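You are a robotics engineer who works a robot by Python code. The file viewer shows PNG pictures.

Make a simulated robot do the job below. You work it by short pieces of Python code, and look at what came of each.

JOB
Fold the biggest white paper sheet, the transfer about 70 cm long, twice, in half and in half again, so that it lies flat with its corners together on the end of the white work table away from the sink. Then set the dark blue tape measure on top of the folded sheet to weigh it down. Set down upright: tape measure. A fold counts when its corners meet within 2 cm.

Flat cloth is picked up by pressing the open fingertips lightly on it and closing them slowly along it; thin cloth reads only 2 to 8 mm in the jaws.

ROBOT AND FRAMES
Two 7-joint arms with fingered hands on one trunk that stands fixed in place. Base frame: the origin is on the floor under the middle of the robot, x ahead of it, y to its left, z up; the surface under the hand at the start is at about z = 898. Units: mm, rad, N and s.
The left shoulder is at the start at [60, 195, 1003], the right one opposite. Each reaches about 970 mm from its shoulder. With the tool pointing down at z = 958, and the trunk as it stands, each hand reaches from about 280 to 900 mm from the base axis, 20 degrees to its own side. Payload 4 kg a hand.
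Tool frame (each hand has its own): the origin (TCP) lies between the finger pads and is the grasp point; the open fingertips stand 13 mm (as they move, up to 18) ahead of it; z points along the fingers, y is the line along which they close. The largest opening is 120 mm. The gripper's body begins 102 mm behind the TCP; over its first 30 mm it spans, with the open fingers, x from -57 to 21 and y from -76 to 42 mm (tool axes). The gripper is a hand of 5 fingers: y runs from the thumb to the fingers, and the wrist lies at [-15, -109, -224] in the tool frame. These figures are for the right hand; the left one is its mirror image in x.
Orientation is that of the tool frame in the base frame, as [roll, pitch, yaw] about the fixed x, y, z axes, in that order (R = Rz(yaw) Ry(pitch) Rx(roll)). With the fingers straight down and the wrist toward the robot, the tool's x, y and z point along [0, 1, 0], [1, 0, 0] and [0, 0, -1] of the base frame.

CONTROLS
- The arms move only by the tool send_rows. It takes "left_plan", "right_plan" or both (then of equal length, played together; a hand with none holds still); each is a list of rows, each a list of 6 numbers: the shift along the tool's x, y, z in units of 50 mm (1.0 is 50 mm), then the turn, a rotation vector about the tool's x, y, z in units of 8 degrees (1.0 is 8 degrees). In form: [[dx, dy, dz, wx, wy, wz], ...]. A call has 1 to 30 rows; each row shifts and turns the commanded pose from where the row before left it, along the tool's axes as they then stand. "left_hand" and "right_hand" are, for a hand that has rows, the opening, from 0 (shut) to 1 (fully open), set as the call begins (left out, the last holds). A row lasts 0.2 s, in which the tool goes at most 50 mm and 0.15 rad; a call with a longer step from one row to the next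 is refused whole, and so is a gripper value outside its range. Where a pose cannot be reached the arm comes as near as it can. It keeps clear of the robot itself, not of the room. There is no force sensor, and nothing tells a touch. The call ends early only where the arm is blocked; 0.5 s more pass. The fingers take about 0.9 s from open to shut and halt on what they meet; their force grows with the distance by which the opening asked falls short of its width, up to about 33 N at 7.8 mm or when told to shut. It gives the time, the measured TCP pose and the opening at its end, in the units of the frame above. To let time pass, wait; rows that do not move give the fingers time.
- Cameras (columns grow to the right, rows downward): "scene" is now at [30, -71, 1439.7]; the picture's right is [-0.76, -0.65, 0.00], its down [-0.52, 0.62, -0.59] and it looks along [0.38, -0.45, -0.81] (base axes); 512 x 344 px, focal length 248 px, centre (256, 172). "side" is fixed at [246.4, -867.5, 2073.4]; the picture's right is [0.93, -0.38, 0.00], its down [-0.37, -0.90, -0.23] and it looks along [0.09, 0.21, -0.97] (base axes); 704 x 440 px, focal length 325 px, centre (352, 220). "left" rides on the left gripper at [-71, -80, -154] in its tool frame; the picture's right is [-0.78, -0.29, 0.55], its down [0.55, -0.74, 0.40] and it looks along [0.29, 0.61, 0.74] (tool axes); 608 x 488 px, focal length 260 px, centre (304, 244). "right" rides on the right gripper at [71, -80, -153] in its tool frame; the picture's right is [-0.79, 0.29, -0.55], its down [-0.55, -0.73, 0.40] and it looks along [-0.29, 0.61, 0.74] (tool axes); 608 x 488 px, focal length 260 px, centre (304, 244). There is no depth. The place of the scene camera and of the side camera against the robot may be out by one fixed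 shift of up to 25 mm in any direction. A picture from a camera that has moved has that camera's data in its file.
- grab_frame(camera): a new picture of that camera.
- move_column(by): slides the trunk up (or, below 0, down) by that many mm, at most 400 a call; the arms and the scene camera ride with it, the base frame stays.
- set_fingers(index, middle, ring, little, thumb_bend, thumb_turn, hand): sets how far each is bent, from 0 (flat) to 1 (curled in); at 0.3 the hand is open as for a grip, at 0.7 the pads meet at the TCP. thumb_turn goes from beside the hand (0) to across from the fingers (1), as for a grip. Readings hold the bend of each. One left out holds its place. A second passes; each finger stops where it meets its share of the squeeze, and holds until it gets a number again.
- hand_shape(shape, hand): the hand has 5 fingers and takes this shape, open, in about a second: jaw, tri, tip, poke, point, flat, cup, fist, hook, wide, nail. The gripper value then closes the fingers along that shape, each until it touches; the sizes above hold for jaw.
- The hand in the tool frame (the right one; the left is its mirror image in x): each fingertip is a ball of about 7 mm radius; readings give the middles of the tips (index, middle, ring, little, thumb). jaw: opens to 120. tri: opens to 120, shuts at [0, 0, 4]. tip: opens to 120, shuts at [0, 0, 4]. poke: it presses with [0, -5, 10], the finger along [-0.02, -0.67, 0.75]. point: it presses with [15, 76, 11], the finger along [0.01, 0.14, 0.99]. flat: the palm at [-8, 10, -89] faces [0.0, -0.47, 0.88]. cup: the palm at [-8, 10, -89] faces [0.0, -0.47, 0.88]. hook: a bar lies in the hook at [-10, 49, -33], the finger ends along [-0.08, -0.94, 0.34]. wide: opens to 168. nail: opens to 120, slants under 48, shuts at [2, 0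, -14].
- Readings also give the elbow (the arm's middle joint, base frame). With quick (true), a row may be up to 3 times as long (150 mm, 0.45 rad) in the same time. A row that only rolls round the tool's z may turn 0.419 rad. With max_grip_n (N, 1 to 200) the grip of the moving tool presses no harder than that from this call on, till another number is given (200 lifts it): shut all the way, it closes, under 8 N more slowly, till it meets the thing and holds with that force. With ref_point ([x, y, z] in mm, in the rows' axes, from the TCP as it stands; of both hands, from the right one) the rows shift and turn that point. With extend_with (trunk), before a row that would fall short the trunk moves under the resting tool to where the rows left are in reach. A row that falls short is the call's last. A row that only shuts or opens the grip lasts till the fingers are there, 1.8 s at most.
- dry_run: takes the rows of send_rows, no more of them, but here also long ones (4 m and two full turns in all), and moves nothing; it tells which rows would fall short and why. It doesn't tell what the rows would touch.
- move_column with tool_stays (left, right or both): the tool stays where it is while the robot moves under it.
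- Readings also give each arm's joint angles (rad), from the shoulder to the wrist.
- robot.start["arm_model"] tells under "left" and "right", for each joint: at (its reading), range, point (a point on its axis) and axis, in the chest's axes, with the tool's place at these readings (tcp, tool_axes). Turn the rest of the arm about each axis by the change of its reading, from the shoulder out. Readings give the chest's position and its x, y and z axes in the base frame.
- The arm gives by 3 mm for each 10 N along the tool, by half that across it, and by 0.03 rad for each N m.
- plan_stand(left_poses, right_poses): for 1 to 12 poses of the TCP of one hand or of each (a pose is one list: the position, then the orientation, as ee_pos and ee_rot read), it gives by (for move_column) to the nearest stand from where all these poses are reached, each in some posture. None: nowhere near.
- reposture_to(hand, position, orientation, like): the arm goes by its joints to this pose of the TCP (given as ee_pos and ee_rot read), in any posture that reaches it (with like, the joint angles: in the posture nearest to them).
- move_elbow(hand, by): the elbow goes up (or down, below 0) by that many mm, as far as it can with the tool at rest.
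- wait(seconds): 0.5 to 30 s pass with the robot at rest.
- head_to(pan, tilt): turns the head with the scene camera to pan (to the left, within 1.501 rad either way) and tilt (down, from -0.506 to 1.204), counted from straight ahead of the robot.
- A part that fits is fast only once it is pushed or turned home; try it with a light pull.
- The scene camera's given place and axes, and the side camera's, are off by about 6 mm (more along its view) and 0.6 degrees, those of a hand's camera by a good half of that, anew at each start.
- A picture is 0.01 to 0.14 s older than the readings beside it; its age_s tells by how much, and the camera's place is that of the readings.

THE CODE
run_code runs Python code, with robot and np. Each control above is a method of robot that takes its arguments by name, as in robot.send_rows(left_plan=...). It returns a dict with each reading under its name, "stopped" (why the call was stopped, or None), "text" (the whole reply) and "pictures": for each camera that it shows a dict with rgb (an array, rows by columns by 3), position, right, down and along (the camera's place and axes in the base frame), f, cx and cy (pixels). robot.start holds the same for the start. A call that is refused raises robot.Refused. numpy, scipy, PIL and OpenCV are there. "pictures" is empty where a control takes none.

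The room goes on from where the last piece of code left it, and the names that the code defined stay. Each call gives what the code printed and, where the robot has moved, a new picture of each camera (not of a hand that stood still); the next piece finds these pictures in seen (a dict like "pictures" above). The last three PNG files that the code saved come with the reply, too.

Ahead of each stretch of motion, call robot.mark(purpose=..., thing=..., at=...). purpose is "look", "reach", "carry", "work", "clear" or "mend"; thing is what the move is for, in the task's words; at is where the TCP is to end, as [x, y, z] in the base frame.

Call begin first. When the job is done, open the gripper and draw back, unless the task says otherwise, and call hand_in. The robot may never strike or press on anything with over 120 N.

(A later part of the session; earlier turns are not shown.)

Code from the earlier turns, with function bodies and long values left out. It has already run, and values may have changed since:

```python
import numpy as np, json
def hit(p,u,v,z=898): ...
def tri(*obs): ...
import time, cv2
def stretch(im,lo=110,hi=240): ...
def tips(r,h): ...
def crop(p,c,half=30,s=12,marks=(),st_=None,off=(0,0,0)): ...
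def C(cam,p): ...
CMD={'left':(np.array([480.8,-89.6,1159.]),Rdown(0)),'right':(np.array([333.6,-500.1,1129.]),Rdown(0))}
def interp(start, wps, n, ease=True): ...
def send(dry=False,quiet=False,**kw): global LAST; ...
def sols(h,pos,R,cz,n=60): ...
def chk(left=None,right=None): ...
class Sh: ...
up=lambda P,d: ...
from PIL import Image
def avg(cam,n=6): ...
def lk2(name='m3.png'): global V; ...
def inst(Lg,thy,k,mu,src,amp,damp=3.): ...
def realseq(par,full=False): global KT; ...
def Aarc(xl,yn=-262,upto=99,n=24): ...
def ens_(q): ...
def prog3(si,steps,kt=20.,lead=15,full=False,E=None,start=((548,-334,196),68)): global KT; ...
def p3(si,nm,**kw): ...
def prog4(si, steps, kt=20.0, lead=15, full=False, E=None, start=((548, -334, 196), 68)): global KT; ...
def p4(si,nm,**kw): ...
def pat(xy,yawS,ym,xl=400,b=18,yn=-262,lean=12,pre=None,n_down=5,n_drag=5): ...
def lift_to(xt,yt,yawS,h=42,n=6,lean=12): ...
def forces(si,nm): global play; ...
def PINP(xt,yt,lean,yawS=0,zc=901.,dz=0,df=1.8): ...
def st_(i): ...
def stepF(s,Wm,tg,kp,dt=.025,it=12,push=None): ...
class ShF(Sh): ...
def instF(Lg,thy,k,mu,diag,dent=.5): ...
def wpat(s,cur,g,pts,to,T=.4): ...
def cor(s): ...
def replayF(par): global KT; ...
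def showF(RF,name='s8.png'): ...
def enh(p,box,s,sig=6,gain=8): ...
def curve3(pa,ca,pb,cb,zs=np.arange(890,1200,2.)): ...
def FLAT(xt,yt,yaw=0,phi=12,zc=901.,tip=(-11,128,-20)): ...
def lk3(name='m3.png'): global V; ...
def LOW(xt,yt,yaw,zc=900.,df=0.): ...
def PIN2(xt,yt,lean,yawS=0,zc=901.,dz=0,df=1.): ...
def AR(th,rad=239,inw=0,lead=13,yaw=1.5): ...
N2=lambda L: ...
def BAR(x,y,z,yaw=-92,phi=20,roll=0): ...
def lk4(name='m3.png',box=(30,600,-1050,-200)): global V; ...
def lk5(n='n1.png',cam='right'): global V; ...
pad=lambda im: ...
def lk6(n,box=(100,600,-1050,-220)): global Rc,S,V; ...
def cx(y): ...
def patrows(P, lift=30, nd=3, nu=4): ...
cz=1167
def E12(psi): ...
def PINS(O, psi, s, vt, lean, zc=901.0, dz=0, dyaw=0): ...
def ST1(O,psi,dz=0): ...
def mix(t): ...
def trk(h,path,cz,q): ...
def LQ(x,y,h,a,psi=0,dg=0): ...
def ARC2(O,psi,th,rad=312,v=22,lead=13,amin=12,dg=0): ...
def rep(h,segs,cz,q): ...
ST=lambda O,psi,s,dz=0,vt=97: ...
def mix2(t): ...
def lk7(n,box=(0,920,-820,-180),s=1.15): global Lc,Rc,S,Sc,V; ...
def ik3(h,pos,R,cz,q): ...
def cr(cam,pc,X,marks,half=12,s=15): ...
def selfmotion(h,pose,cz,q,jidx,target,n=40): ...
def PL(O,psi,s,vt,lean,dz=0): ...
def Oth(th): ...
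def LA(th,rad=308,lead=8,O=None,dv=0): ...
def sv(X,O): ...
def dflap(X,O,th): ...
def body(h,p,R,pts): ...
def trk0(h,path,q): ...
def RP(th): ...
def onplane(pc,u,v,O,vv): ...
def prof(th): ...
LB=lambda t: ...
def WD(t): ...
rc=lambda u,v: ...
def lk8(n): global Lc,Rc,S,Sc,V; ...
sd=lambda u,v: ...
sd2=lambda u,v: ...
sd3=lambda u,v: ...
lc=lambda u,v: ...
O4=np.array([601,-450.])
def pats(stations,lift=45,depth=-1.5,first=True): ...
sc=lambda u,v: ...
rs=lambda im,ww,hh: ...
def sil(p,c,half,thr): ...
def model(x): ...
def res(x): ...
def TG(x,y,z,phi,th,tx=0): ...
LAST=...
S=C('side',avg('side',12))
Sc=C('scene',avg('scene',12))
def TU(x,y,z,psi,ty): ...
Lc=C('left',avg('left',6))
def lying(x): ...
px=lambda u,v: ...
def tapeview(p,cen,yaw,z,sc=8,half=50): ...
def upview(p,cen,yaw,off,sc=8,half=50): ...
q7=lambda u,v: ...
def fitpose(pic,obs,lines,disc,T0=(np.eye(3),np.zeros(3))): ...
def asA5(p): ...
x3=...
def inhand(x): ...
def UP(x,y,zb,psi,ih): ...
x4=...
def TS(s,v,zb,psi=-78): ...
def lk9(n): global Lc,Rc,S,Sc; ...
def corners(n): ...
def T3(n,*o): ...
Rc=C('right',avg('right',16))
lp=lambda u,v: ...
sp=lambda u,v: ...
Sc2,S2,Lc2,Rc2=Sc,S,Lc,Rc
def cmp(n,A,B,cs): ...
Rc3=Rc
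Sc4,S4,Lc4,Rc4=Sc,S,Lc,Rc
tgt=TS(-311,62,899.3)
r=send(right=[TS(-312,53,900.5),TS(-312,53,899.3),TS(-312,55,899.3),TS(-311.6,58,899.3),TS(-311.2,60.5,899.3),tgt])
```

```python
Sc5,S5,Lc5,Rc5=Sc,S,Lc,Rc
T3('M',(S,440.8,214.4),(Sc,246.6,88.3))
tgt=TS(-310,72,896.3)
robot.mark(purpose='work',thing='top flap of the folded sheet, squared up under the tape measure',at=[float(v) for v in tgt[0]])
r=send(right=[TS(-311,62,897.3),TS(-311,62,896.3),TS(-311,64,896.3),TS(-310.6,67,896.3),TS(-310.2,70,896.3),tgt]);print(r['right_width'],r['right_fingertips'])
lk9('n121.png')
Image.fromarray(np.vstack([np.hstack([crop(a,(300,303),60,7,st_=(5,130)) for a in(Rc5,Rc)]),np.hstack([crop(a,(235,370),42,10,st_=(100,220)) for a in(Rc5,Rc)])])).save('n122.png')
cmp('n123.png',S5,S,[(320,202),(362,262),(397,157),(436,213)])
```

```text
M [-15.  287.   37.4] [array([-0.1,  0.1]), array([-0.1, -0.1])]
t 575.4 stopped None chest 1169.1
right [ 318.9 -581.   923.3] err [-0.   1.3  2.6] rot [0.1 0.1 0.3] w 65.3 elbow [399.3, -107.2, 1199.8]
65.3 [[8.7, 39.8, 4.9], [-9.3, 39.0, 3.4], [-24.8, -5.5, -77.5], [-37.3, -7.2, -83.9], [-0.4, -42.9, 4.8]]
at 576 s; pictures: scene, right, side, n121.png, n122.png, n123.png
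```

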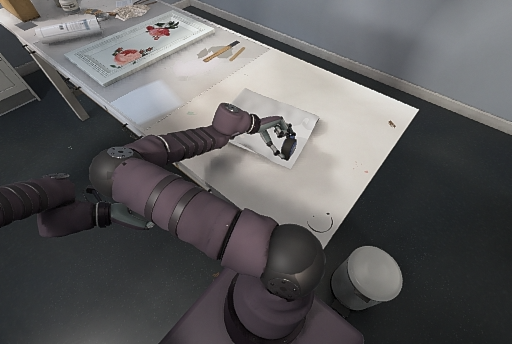

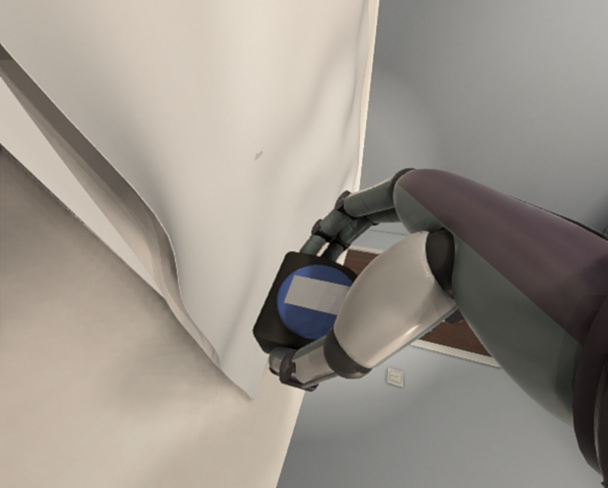

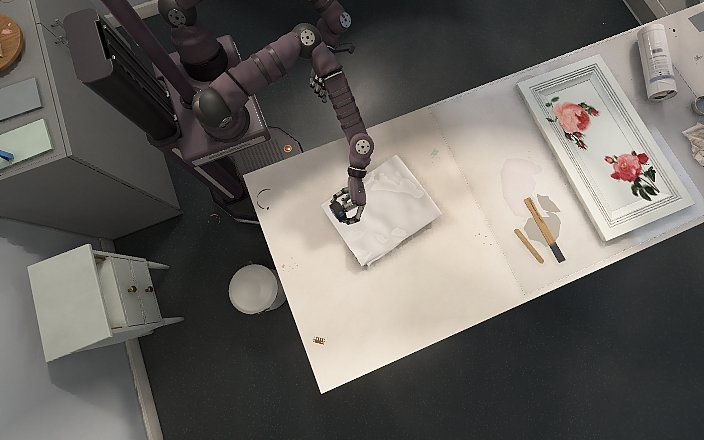

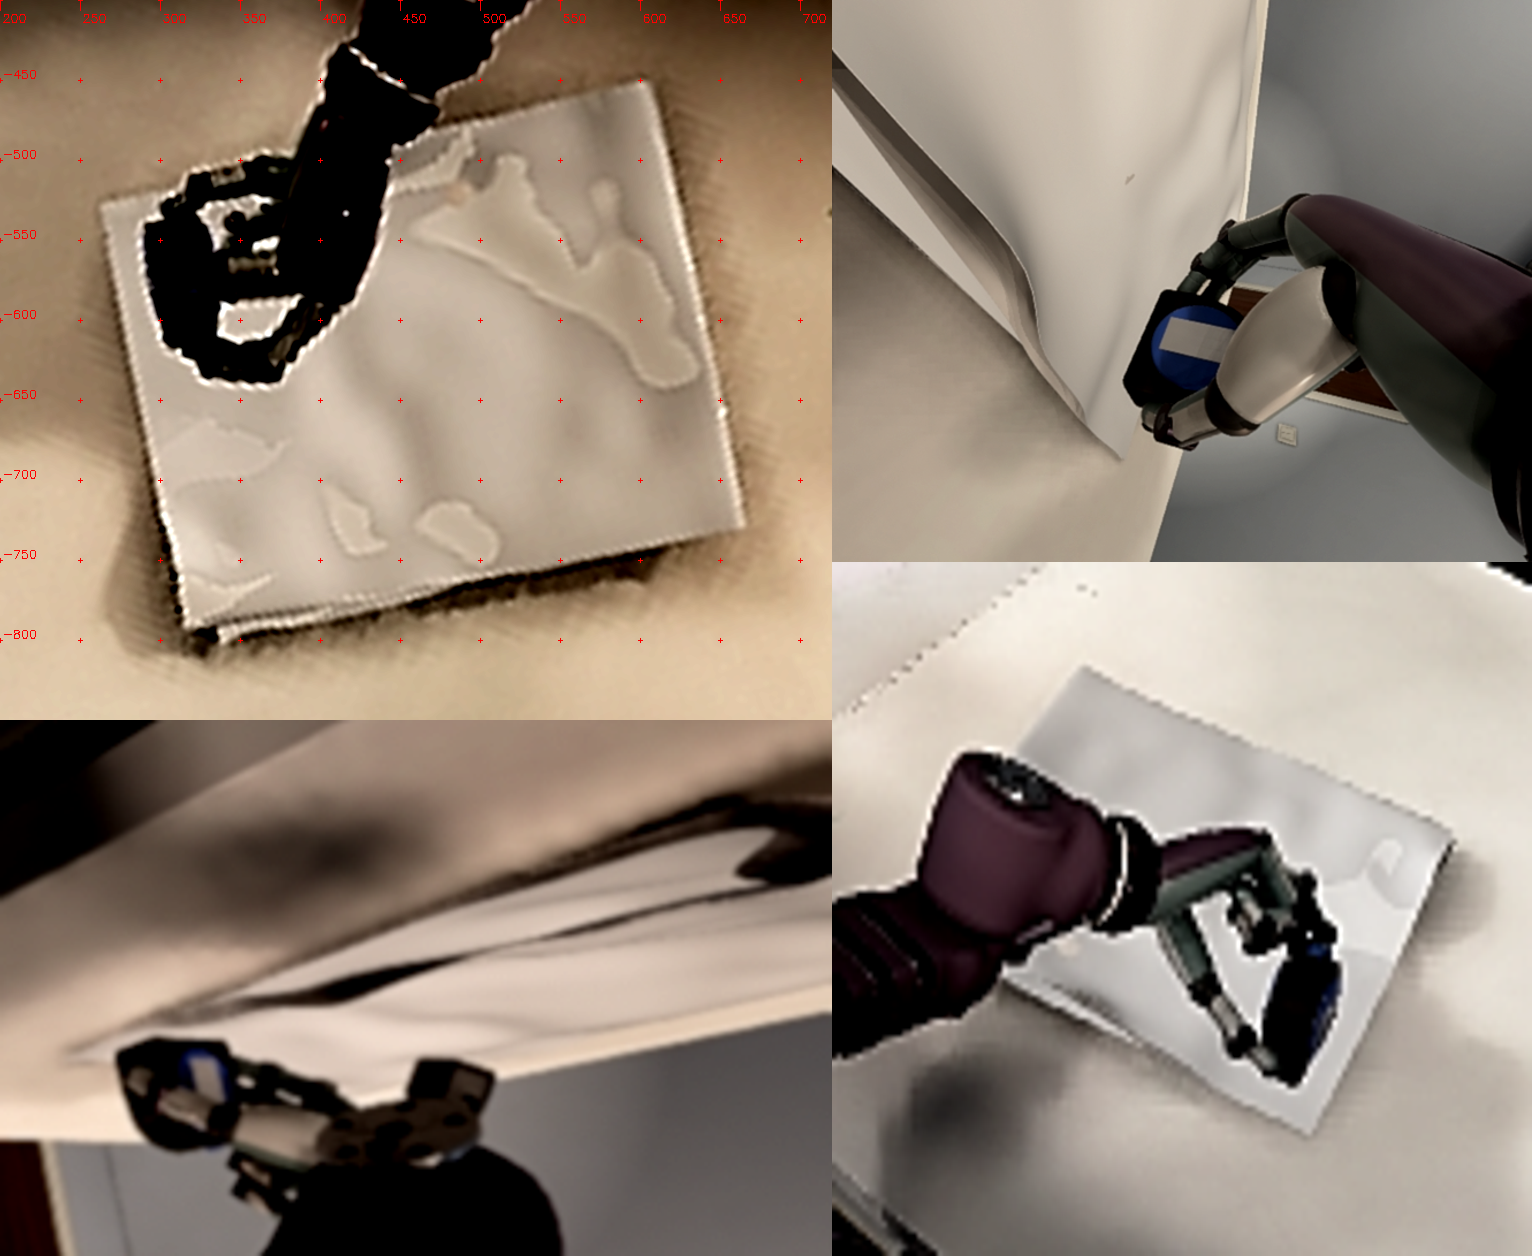

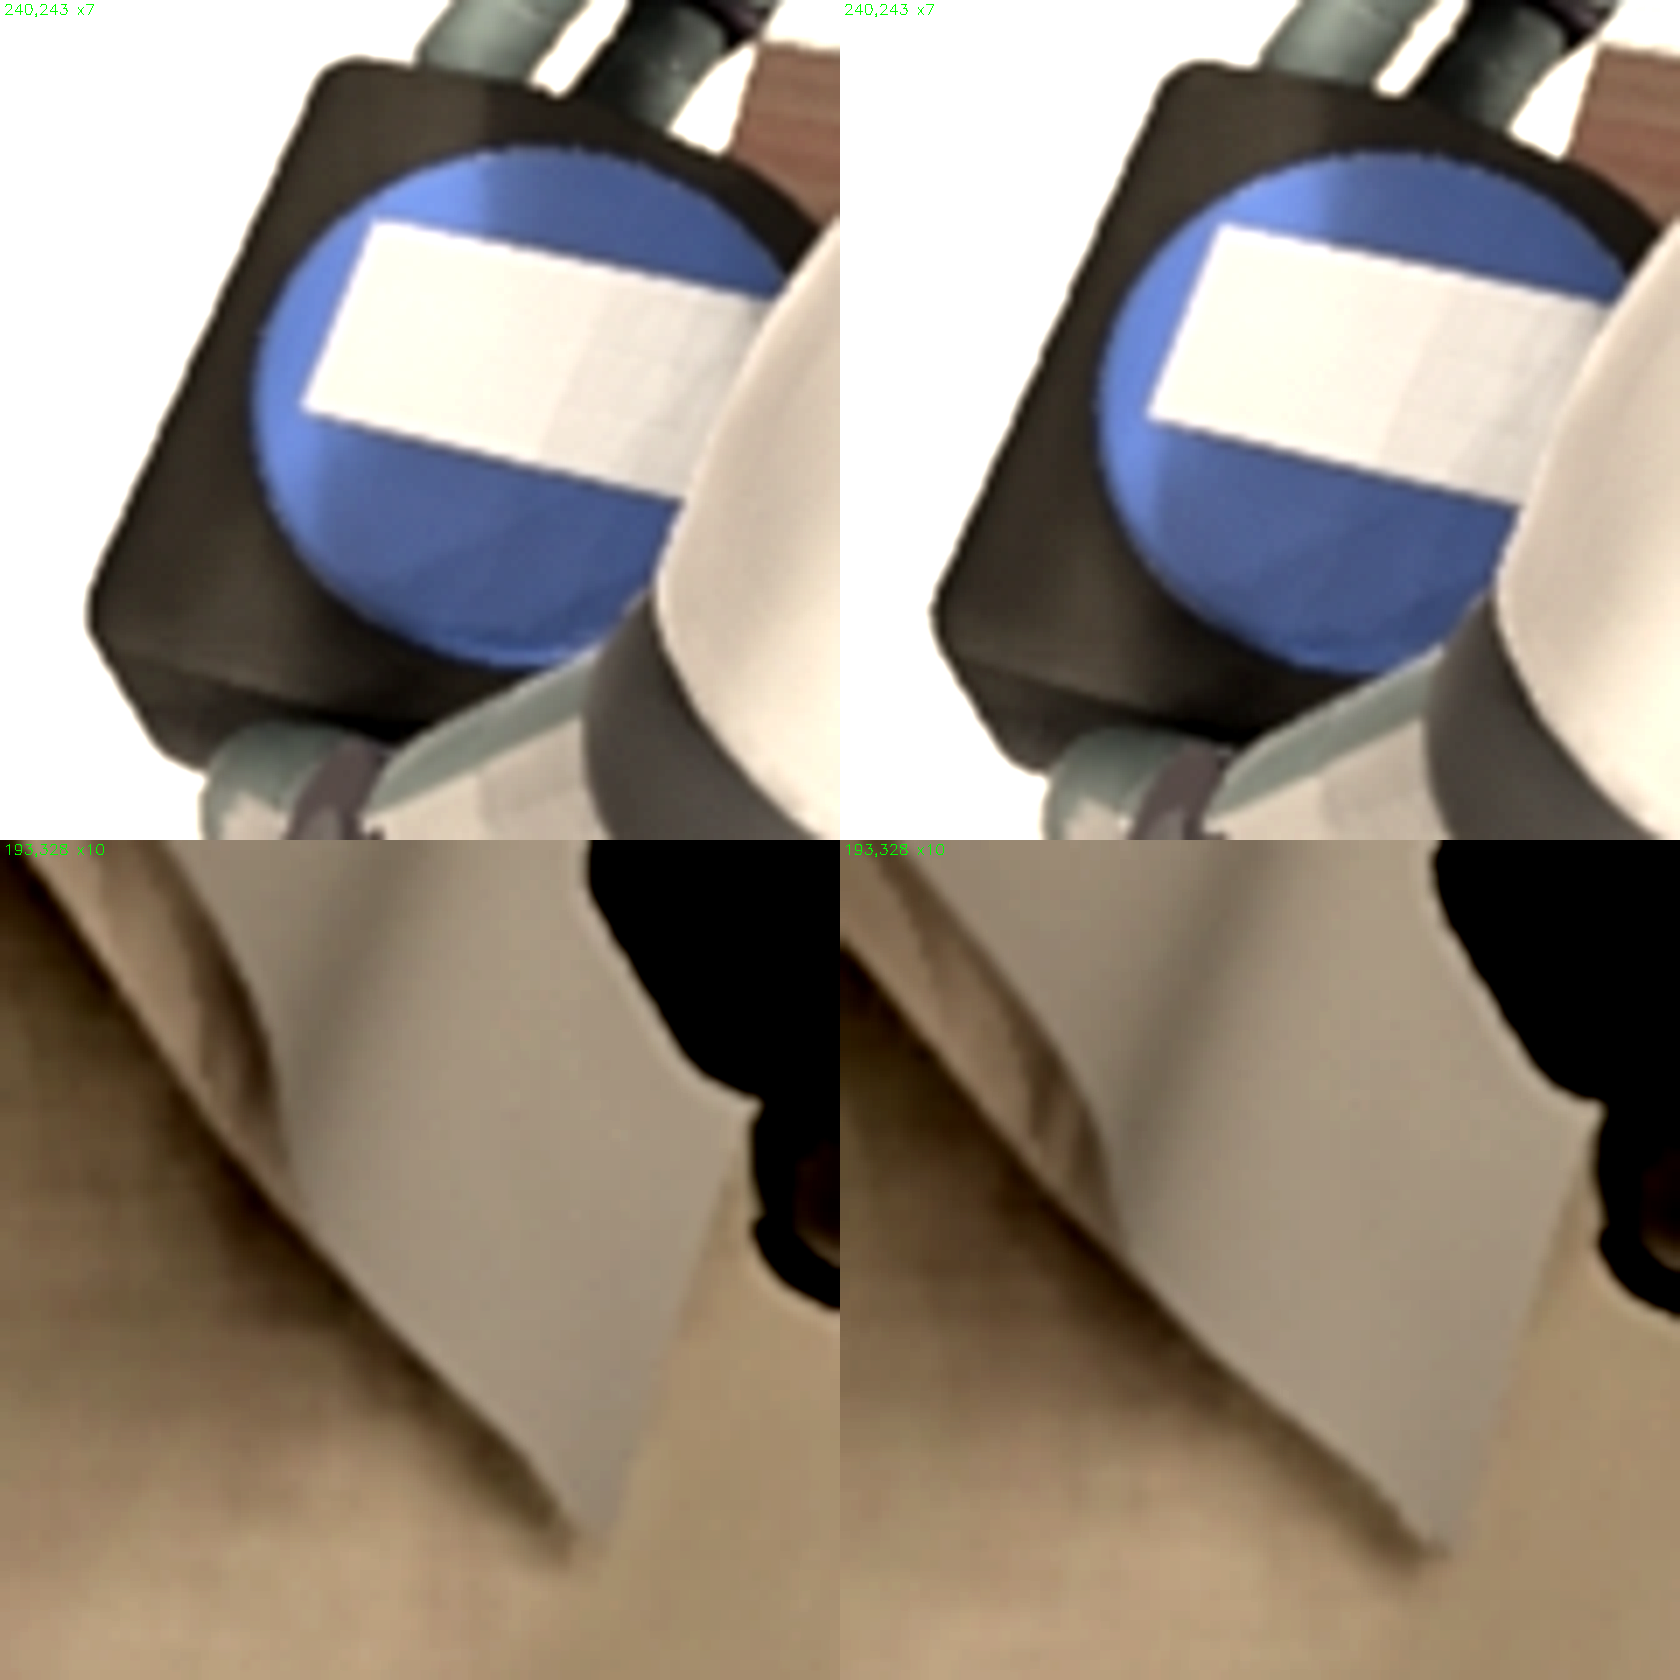

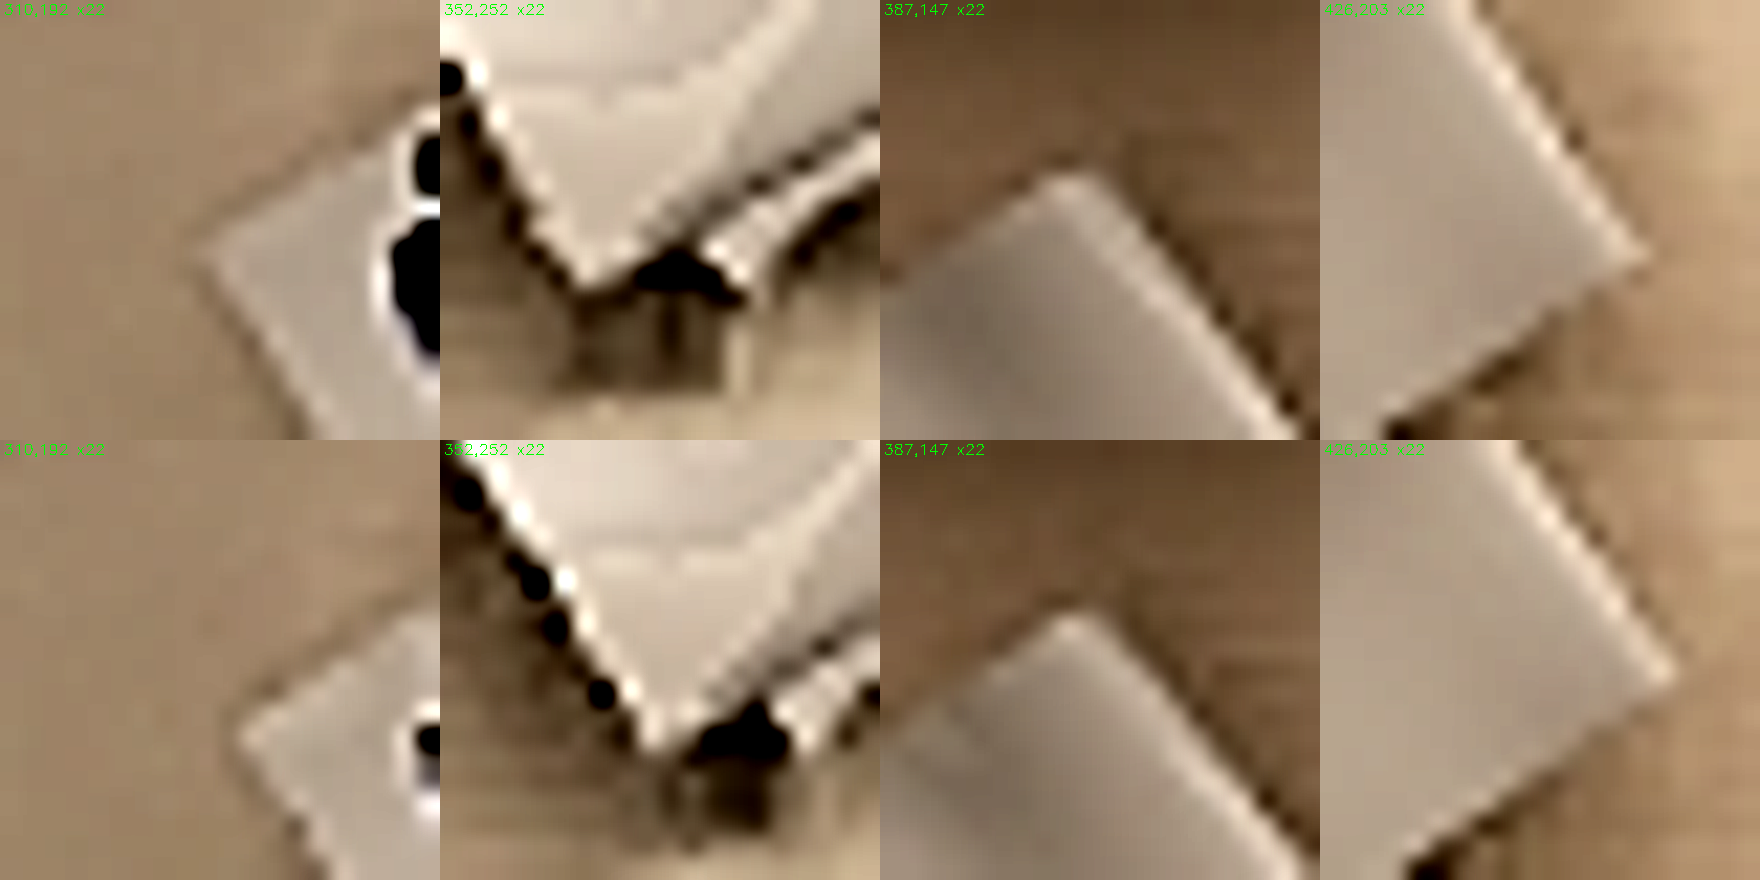

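```python
Sc6,S6,Lc6,Rc6=Sc,S,Lc,Rc
Nw=hit(S,361.8,266.3,920);Fw=hit(S,368.6,266.4,914);Cw=hit(S,310+238/22,192+297/22,901);Ow=hit(S,387+198/22,147+170/22,930)
print(Nw,Fw,Cw,Ow,np.degrees(np.arctan2(*(Ow-Cw)[1::-1])))
ps5=13.5;f1,f2=E12(ps5);print('F-N',(Fw-Nw)[:2]@f1,(Fw-Nw)[:2]@f2)
mid=Fw[:2]+1*f1-22*f2
HV=TU(*mid,985,-38,0)
cur=CMD['right'];neutral=up(cur,3)
back=(neutral[0]+np.r_[45*f1,45],neutral[1])
path=interp(neutral,[back,TU(375,-670,1015,-62,-28),HV],16)
print(chk(right=[neutral]+path))
o=trk('right',path,cz,np.array(LAST['right_joint angles']))
for k in range(0,16,3): print(np.round(path[k][0]),'%.1f'%o[k][0],np.round(o[k][1],2).tolist(),np.round(o[k][2][3]),np.round(o[k][2][5]))
for m,q,pts in sols('right',*HV,cz,25)[:4]: print('    %.2f'%m,np.round(q,2).tolist(),np.round(pts[3]))
```

```text
[ 314.2 -794.3  920. ] [ 336.5 -803.3  914. ] [ 262.3 -528.9  901. ] [ 593.9 -461.1  930. ] 11.554077170415033
F-N 19.575277112594243 14.03697500012869
every row is in reach
[ 332. -577.  936.] 0.0 [-0.39, 1.47, -1.36, 1.87, 0.06, 0.61, 0.72] [ 399. -111. 1227.] [ 469. -438. 1091.]
[ 365. -575.  977.] 0.0 [-0.44, 1.28, -1.33, 1.87, -0.18, 0.64, 0.84] [ 383. -123. 1293.] [ 490. -434. 1140.]
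[ 374. -639. 1010.] 0.0 [-0.39, 1.03, -1.39, 1.92, -0.22, 0.34, 0.68] [ 356. -178. 1361.] [ 435. -497. 1205.]
[ 371. -703. 1014.] 0.0 [-0.18, 0.66, -1.23, 1.87, -0.22, 0.14, 0.35] [ 290. -283. 1423.] [ 364. -582. 1231.]
[ 352. -751. 1003.] 0.0 [0.59, 0.33, -0.43, 1.74, -0.22, 0.18, -0.07] [ 173. -394. 1438.] [ 291. -666. 1229.]
[ 332. -782.  985.] 0.0 [1.25, 0.39, 0.2, 1.51, 0.18, 0.37, -0.67] [ 121. -449. 1407.] [ 238. -727. 1209.]
    1.16 [0.43, 0.72, -1.19, 1.35, 1.35, 0.85, -1.3] [ 265. -408. 1363.]
    0.83 [1.01, 0.38, -0.32, 1.74, -1.94, -0.41, 1.46] [ 136. -439. 1414.]
    0.77 [1.48, 0.4, 0.5, 1.58, -0.15, 0.32, -0.42] [  93. -457. 1404.]
    0.73 [-1.07, -0.73, -1.8, 1.74, -1.36, 0.51, 0.43] [ -25. -499. 1330.]
at 576 s; pictures: scene, side
```

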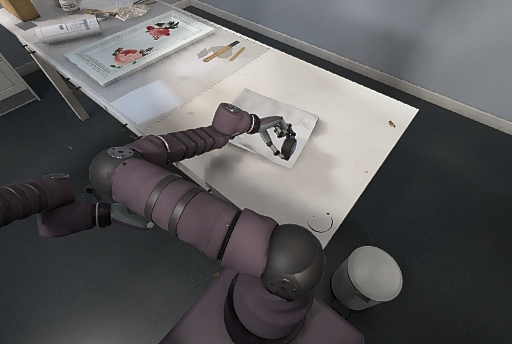

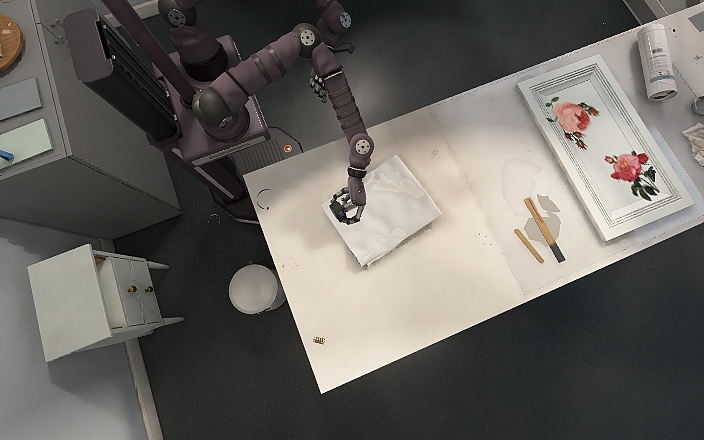

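```python
W1=TU(385,-660,1015,-66,-32)
robot.mark(purpose='clear',thing='dark blue tape measure',at=[385.,-660.,1015.])
r=send(right=[up(cur,2),neutral])
r=send(right=[neutral],right_hand=0.78);print(r['right_width'])
r=send(right=interp(neutral,[back,(back[0]+[8,-25,35],TU(0,0,0,-74,-44)[1]),W1],8))
lk9('n124.png');corners('n125.png')
```

```text
t 576.3 stopped None chest 1169.0
right [ 319.9 -580.4  923.7] err [1.  1.9 0. ] rot [0.1 0.1 0.1] w 65.2 elbow [403.1, -108.9, 1208.1]
t 577.5 stopped None chest 1169.1
right [ 320.8 -581.9  923.4] err [ 1.9  0.4 -0.3] rot [0.1 0.1 0.1] w 94.9 elbow [401.0, -107.9, 1203.6]
94.9
t 579.9 stopped None chest 1168.7
right [ 386.6 -660.4 1014.9] err [ 1.6 -0.4 -0.1] rot [ 0.1 -0.1 -0. ] w 95.0 elbow [368.2, -186.1, 1340.6]
at 580 s; pictures: scene, right, side, n124.png, n125.png
```

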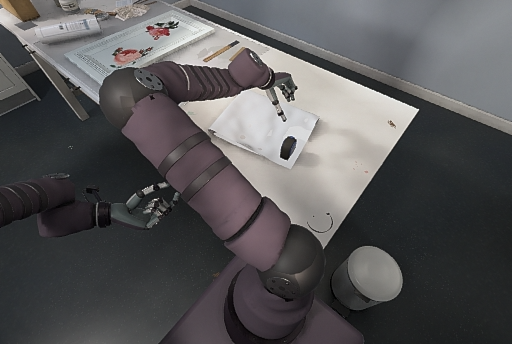

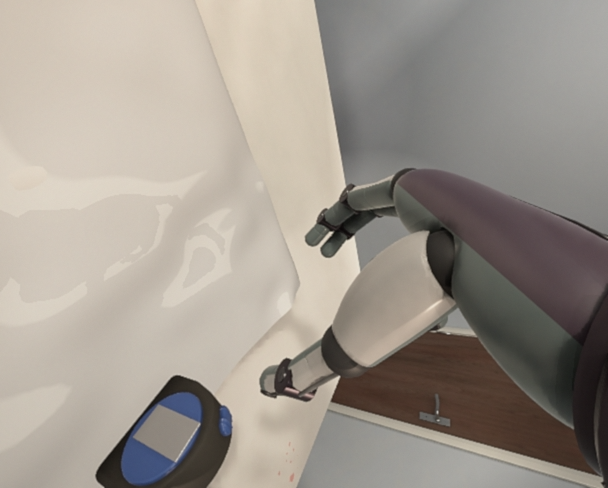

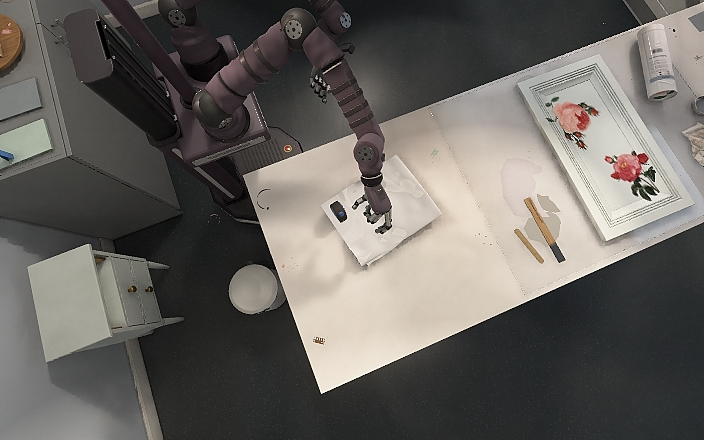

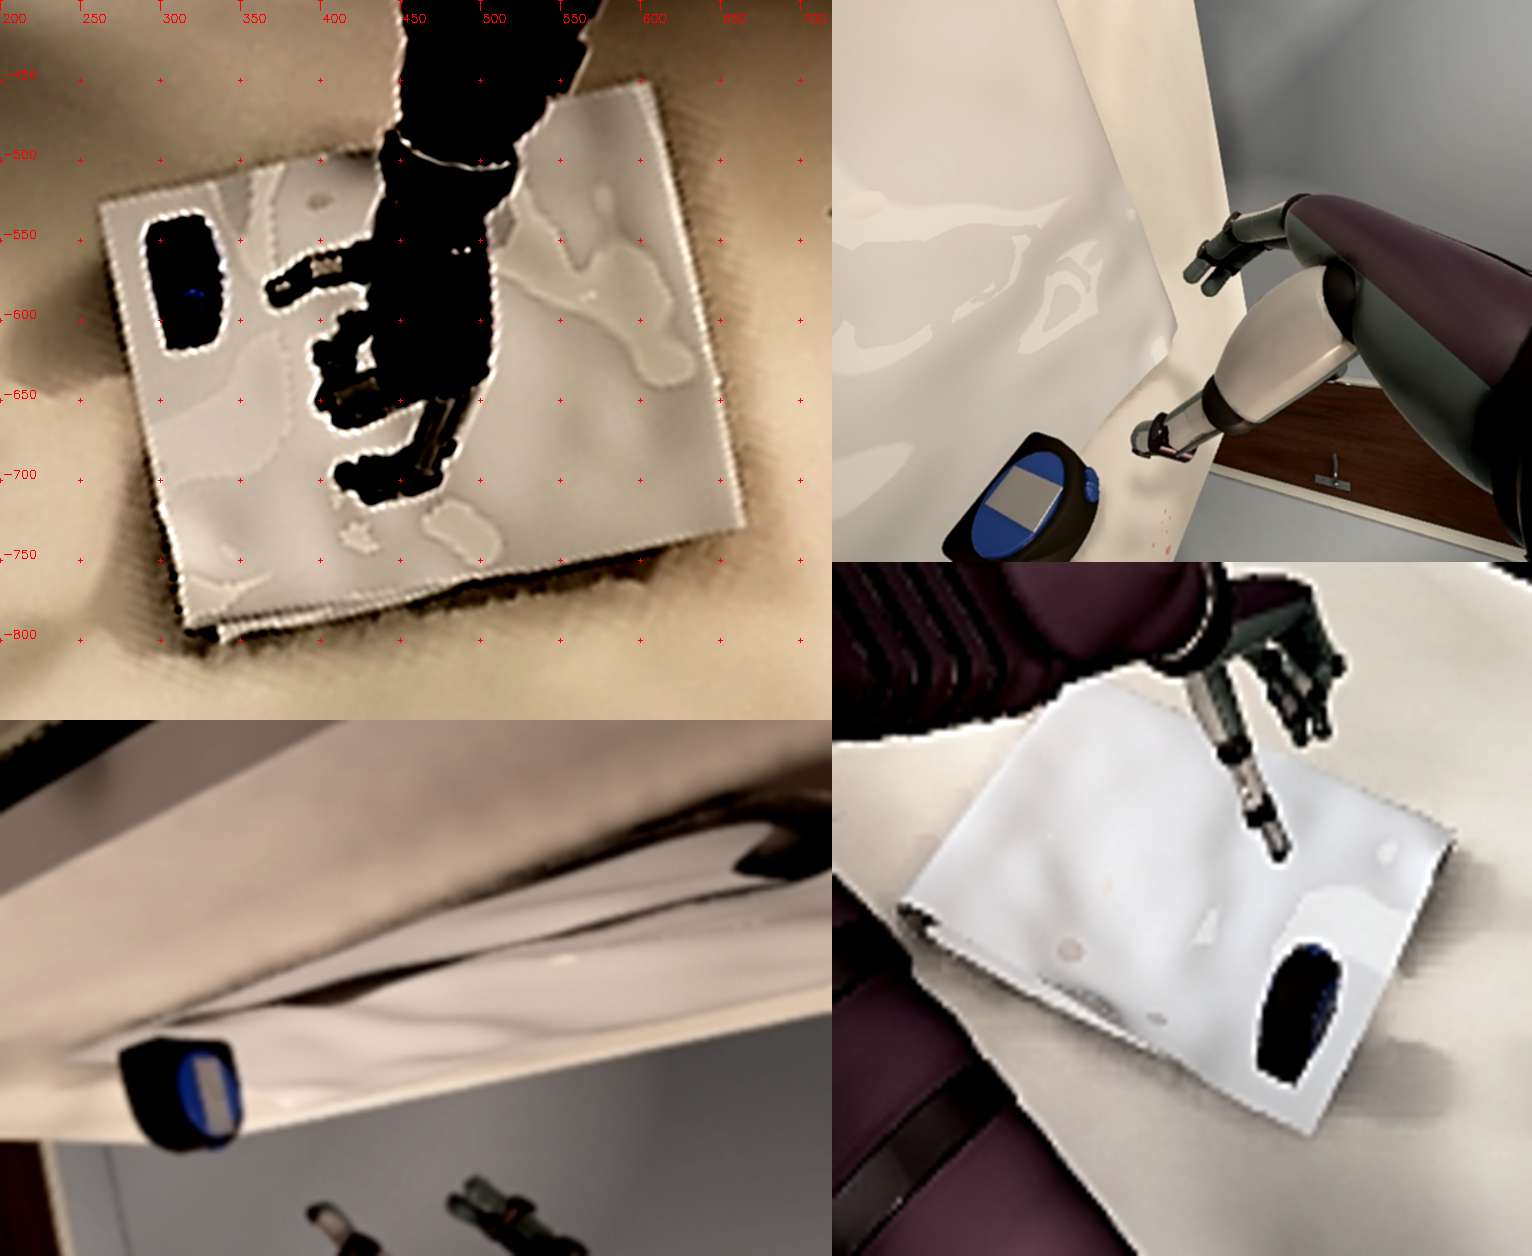

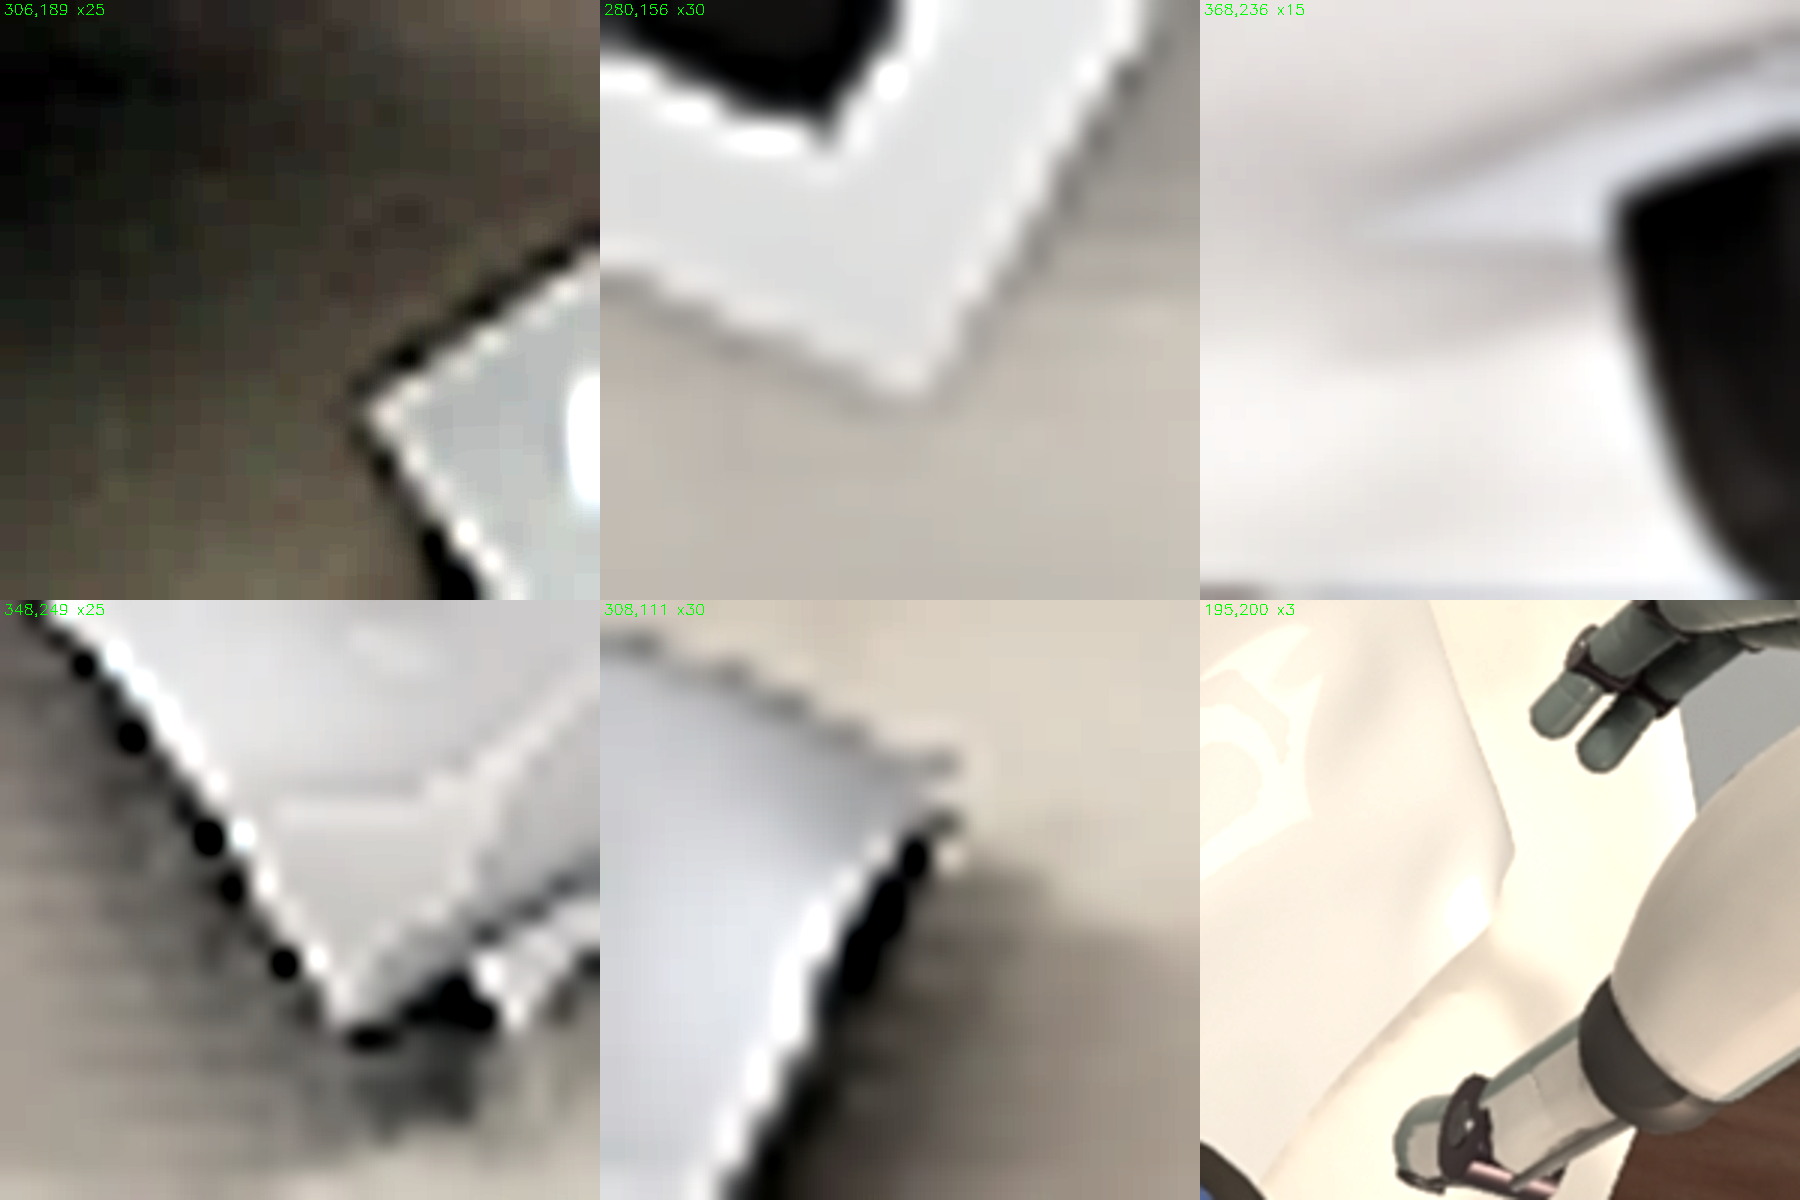

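```python
Sc7,S7,Lc7,Rc7=Sc,S,Lc,Rc
Nw,e=tri((S,361.8,266.2),(Sc,319.9,116.7),(Rc,300,283.3));print(Nw,e)
O5=Nw[:2]
def fr(X): d=np.array(X)[:2]-O5;return np.round([d@f1,d@f2,X[2]-899],1)
def W(s,v,z): return np.r_[O5+s*f1+v*f2,z]
def patch(p,z,half=60,sc=7,lohi=(120,245),c=(10,-15)):
    g=(np.arange(2*half*sc)+.5)/sc-half;A,B=np.meshgrid(g+c[0],g+c[1]);X=np.r_[O5,z]+A[...,None]*np.r_[f1,0]+B[...,None]*np.r_[f2,0]
    d=X-np.array(p['position']);w=d@np.array(p['along']);u=p['cx']+p['f']*(d@np.array(p['right']))/w-.5;v=p['cy']+p['f']*(d@np.array(p['down']))/w-.5
    im=np.ascontiguousarray(stretch(cv2.remap(p['rgb'],u.astype(np.float32),v.astype(np.float32),cv2.INTER_CUBIC),*lohi))
    for i in range(-100,101,10):
        for j in range(-100,101,10): cv2.drawMarker(im,(int((i-c[0]+half)*sc),int((j-c[1]+half)*sc)),(255,0,0) if i or j else (0,255,0),cv2.MARKER_CROSS,6,1)
    return im
Image.fromarray(np.hstack([patch(S,918),patch(Rc,Nw[2],lohi=(130,235))])).save('n126.png')
print('M',fr(tri((S,442.2,213.6),(Sc,195+252/5,70+108/5.78))[0]),'O',fr(tri((S,396,154.7),(Sc,195+68/5,70+345/5.78))[0]))
```

```text
[ 314.1 -794.4  924.3] [array([0., 0.]), array([-0.,  0.]), array([0.1, 0.1])]
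M [342.8  19.3  33. ] O [ 349.6 -258.7   30.7]
at 580 s; pictures: n126.png
```

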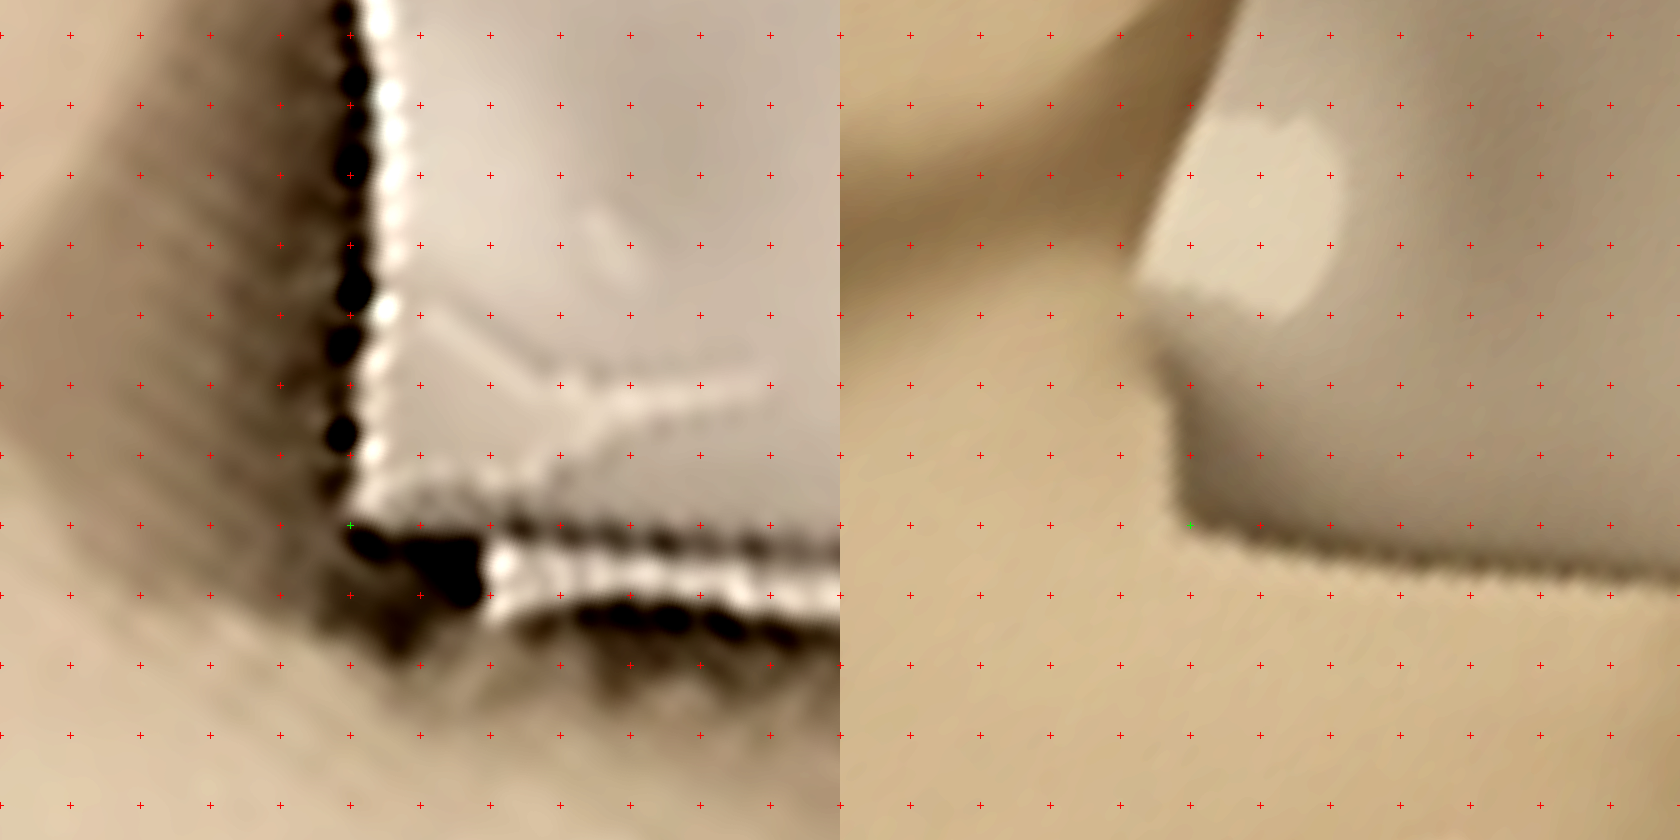

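```python
Pt=np.array([8,-22.]);Pi=np.array([32,19.]);d=Pi-Pt;span=np.linalg.norm(d);az=ps5-np.degrees(np.arctan2(d[1],d[0]));m=(Pt+Pi)/2
PZ=lambda z,ds=0,dv=0:TU(*W(m[0]+ds,m[1]+dv,z),az,0)
print(span,az,PZ(908)[0])
robot.mark(purpose='reach',thing='crease corner of the folded sheet, to square it',at=[float(v) for v in PZ(908)[0]])
r=robot.hand_shape(shape='tip',hand='right')
path=interp(CMD['right'],[TU(355,-755,1000,-54,-12),PZ(950)],10);print(chk(right=path))
r=send(right=path,right_hand=float((span-15)/120));print(r['right_width'],r['right_fingertips'],r['right_bend'],r['right_joint angles'])
Rc=C('right',avg('right',8))
Image.fromarray(np.hstack([crop(Rc,(295,320),105,4,st_=(40,230),marks=[W(*Pt,928),W(*Pi,900),W(0,0,924.3),W(19,15,912)]),patch(Rc,920,lohi=(110,235))])).save('n127.png')
```

```text
47.50789408087881 -46.15675111576043 [ 333.2 -788.2  908. ]
every row is in reach
t 583.5 stopped None chest 1168.6
right [ 335.5 -788.4  948. ] err [ 2.3 -0.2 -2. ] rot [ 0.1 -0.2 -0.1] w 33.1 elbow [147.9, -453.0, 1394.3]
33.1 [[-0.6, 23.3, 4.9], [-9.0, -7.3, -56.1], [-24.3, -10.4, -66.5], [-37.2, -10.1, -73.4], [0.1, -25.1, 2.7]] [0.59, 0.93, 0.95, 0.96, 0.59, 1.0] [1.082, 0.447, -0.002, 1.529, 0.197, 0.244, -0.532]
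at 583 s; pictures: scene, right, side, n127.png
```

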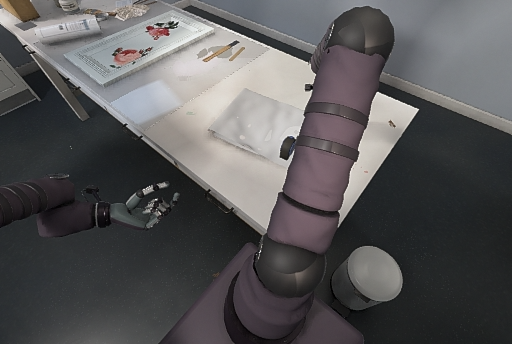

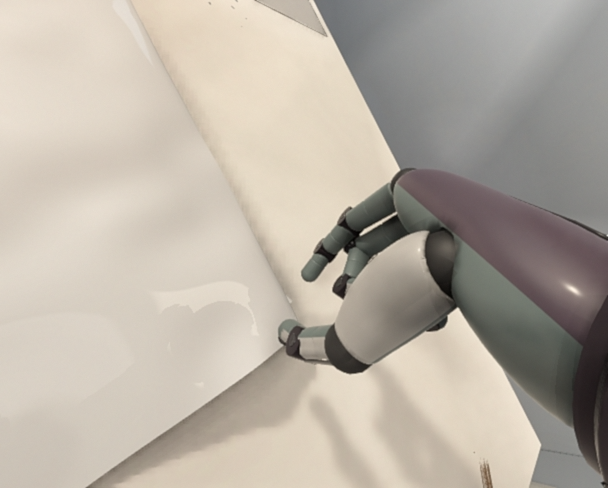

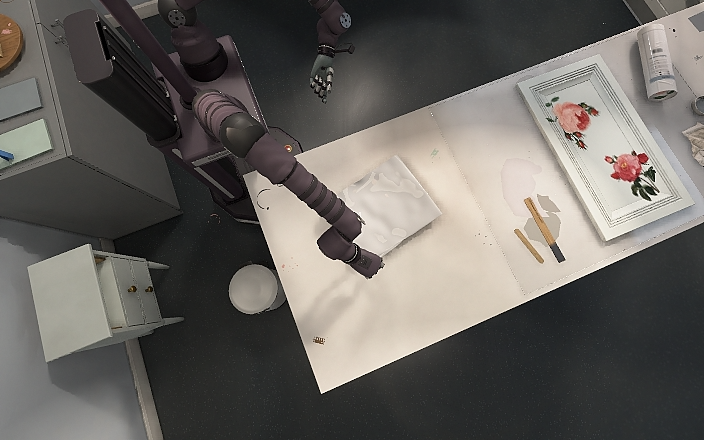

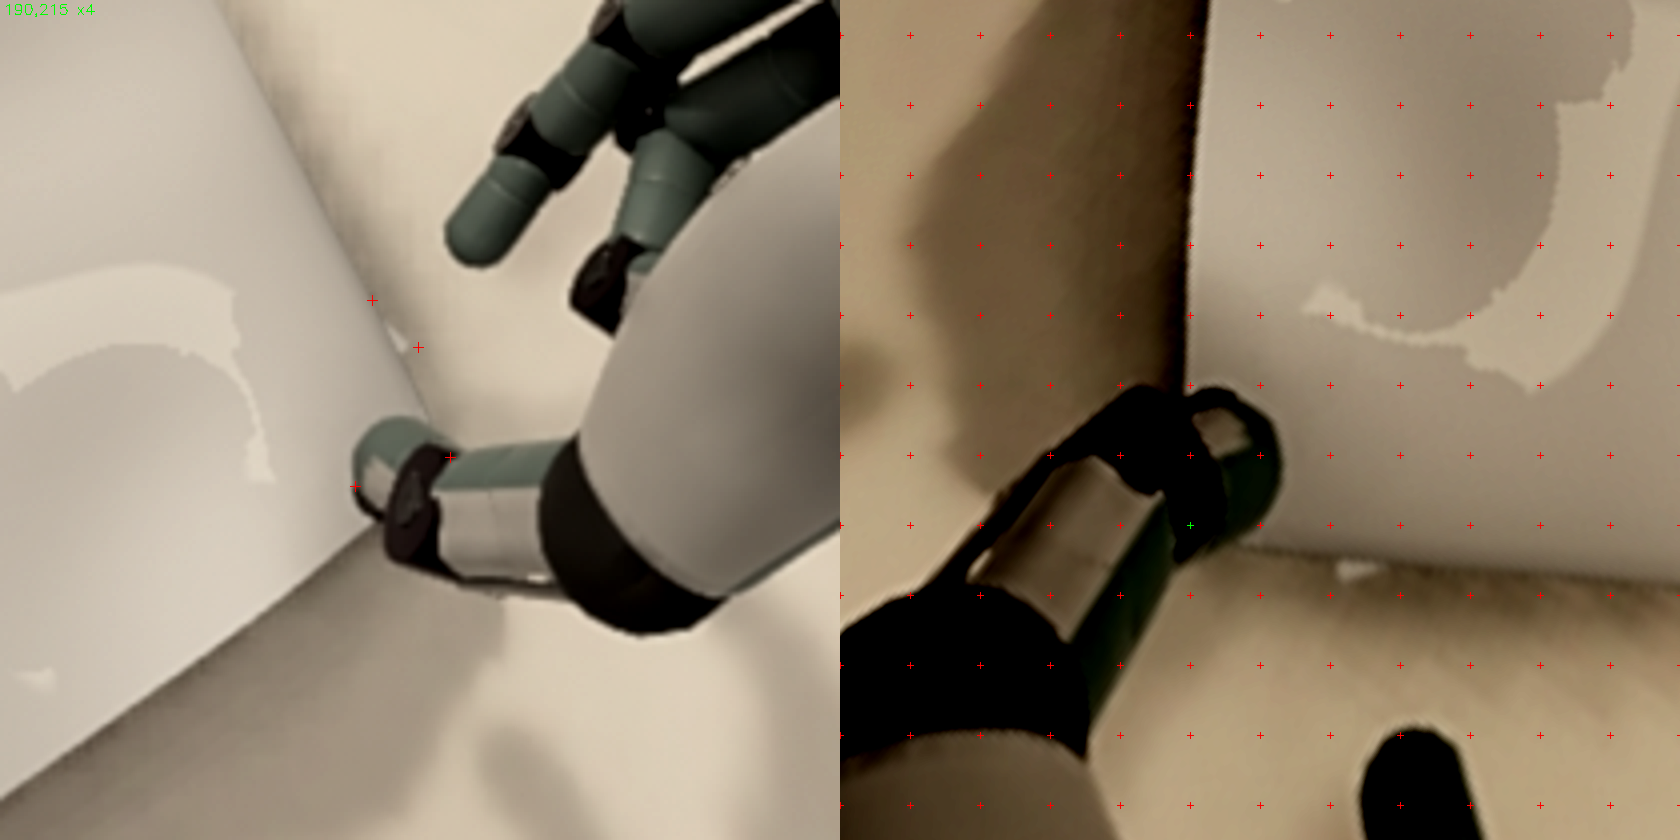

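```python
Fw,e=tri((S7,368.6,266.5),(Rc,290.5,302.8));print(fr(Fw),e)
print([fr(t) for t in tips(LAST,'right')])
Image.fromarray(crop(Rc,(285,295),35,14,st_=(120,225))).save('n128.png')
```

```text
[20.  14.   8.4] [array([-0., -0.]), array([-0. , -0.1])]
[array([33.5, 19.6, 44. ]), array([ 11. ,  -2.5, 105.1]), array([ -3.8,   2.6, 115.6]), array([-14.7,   9.4, 122.5]), array([  9.6, -22.5,  46.4])]
at 583 s; pictures: n128.png
```

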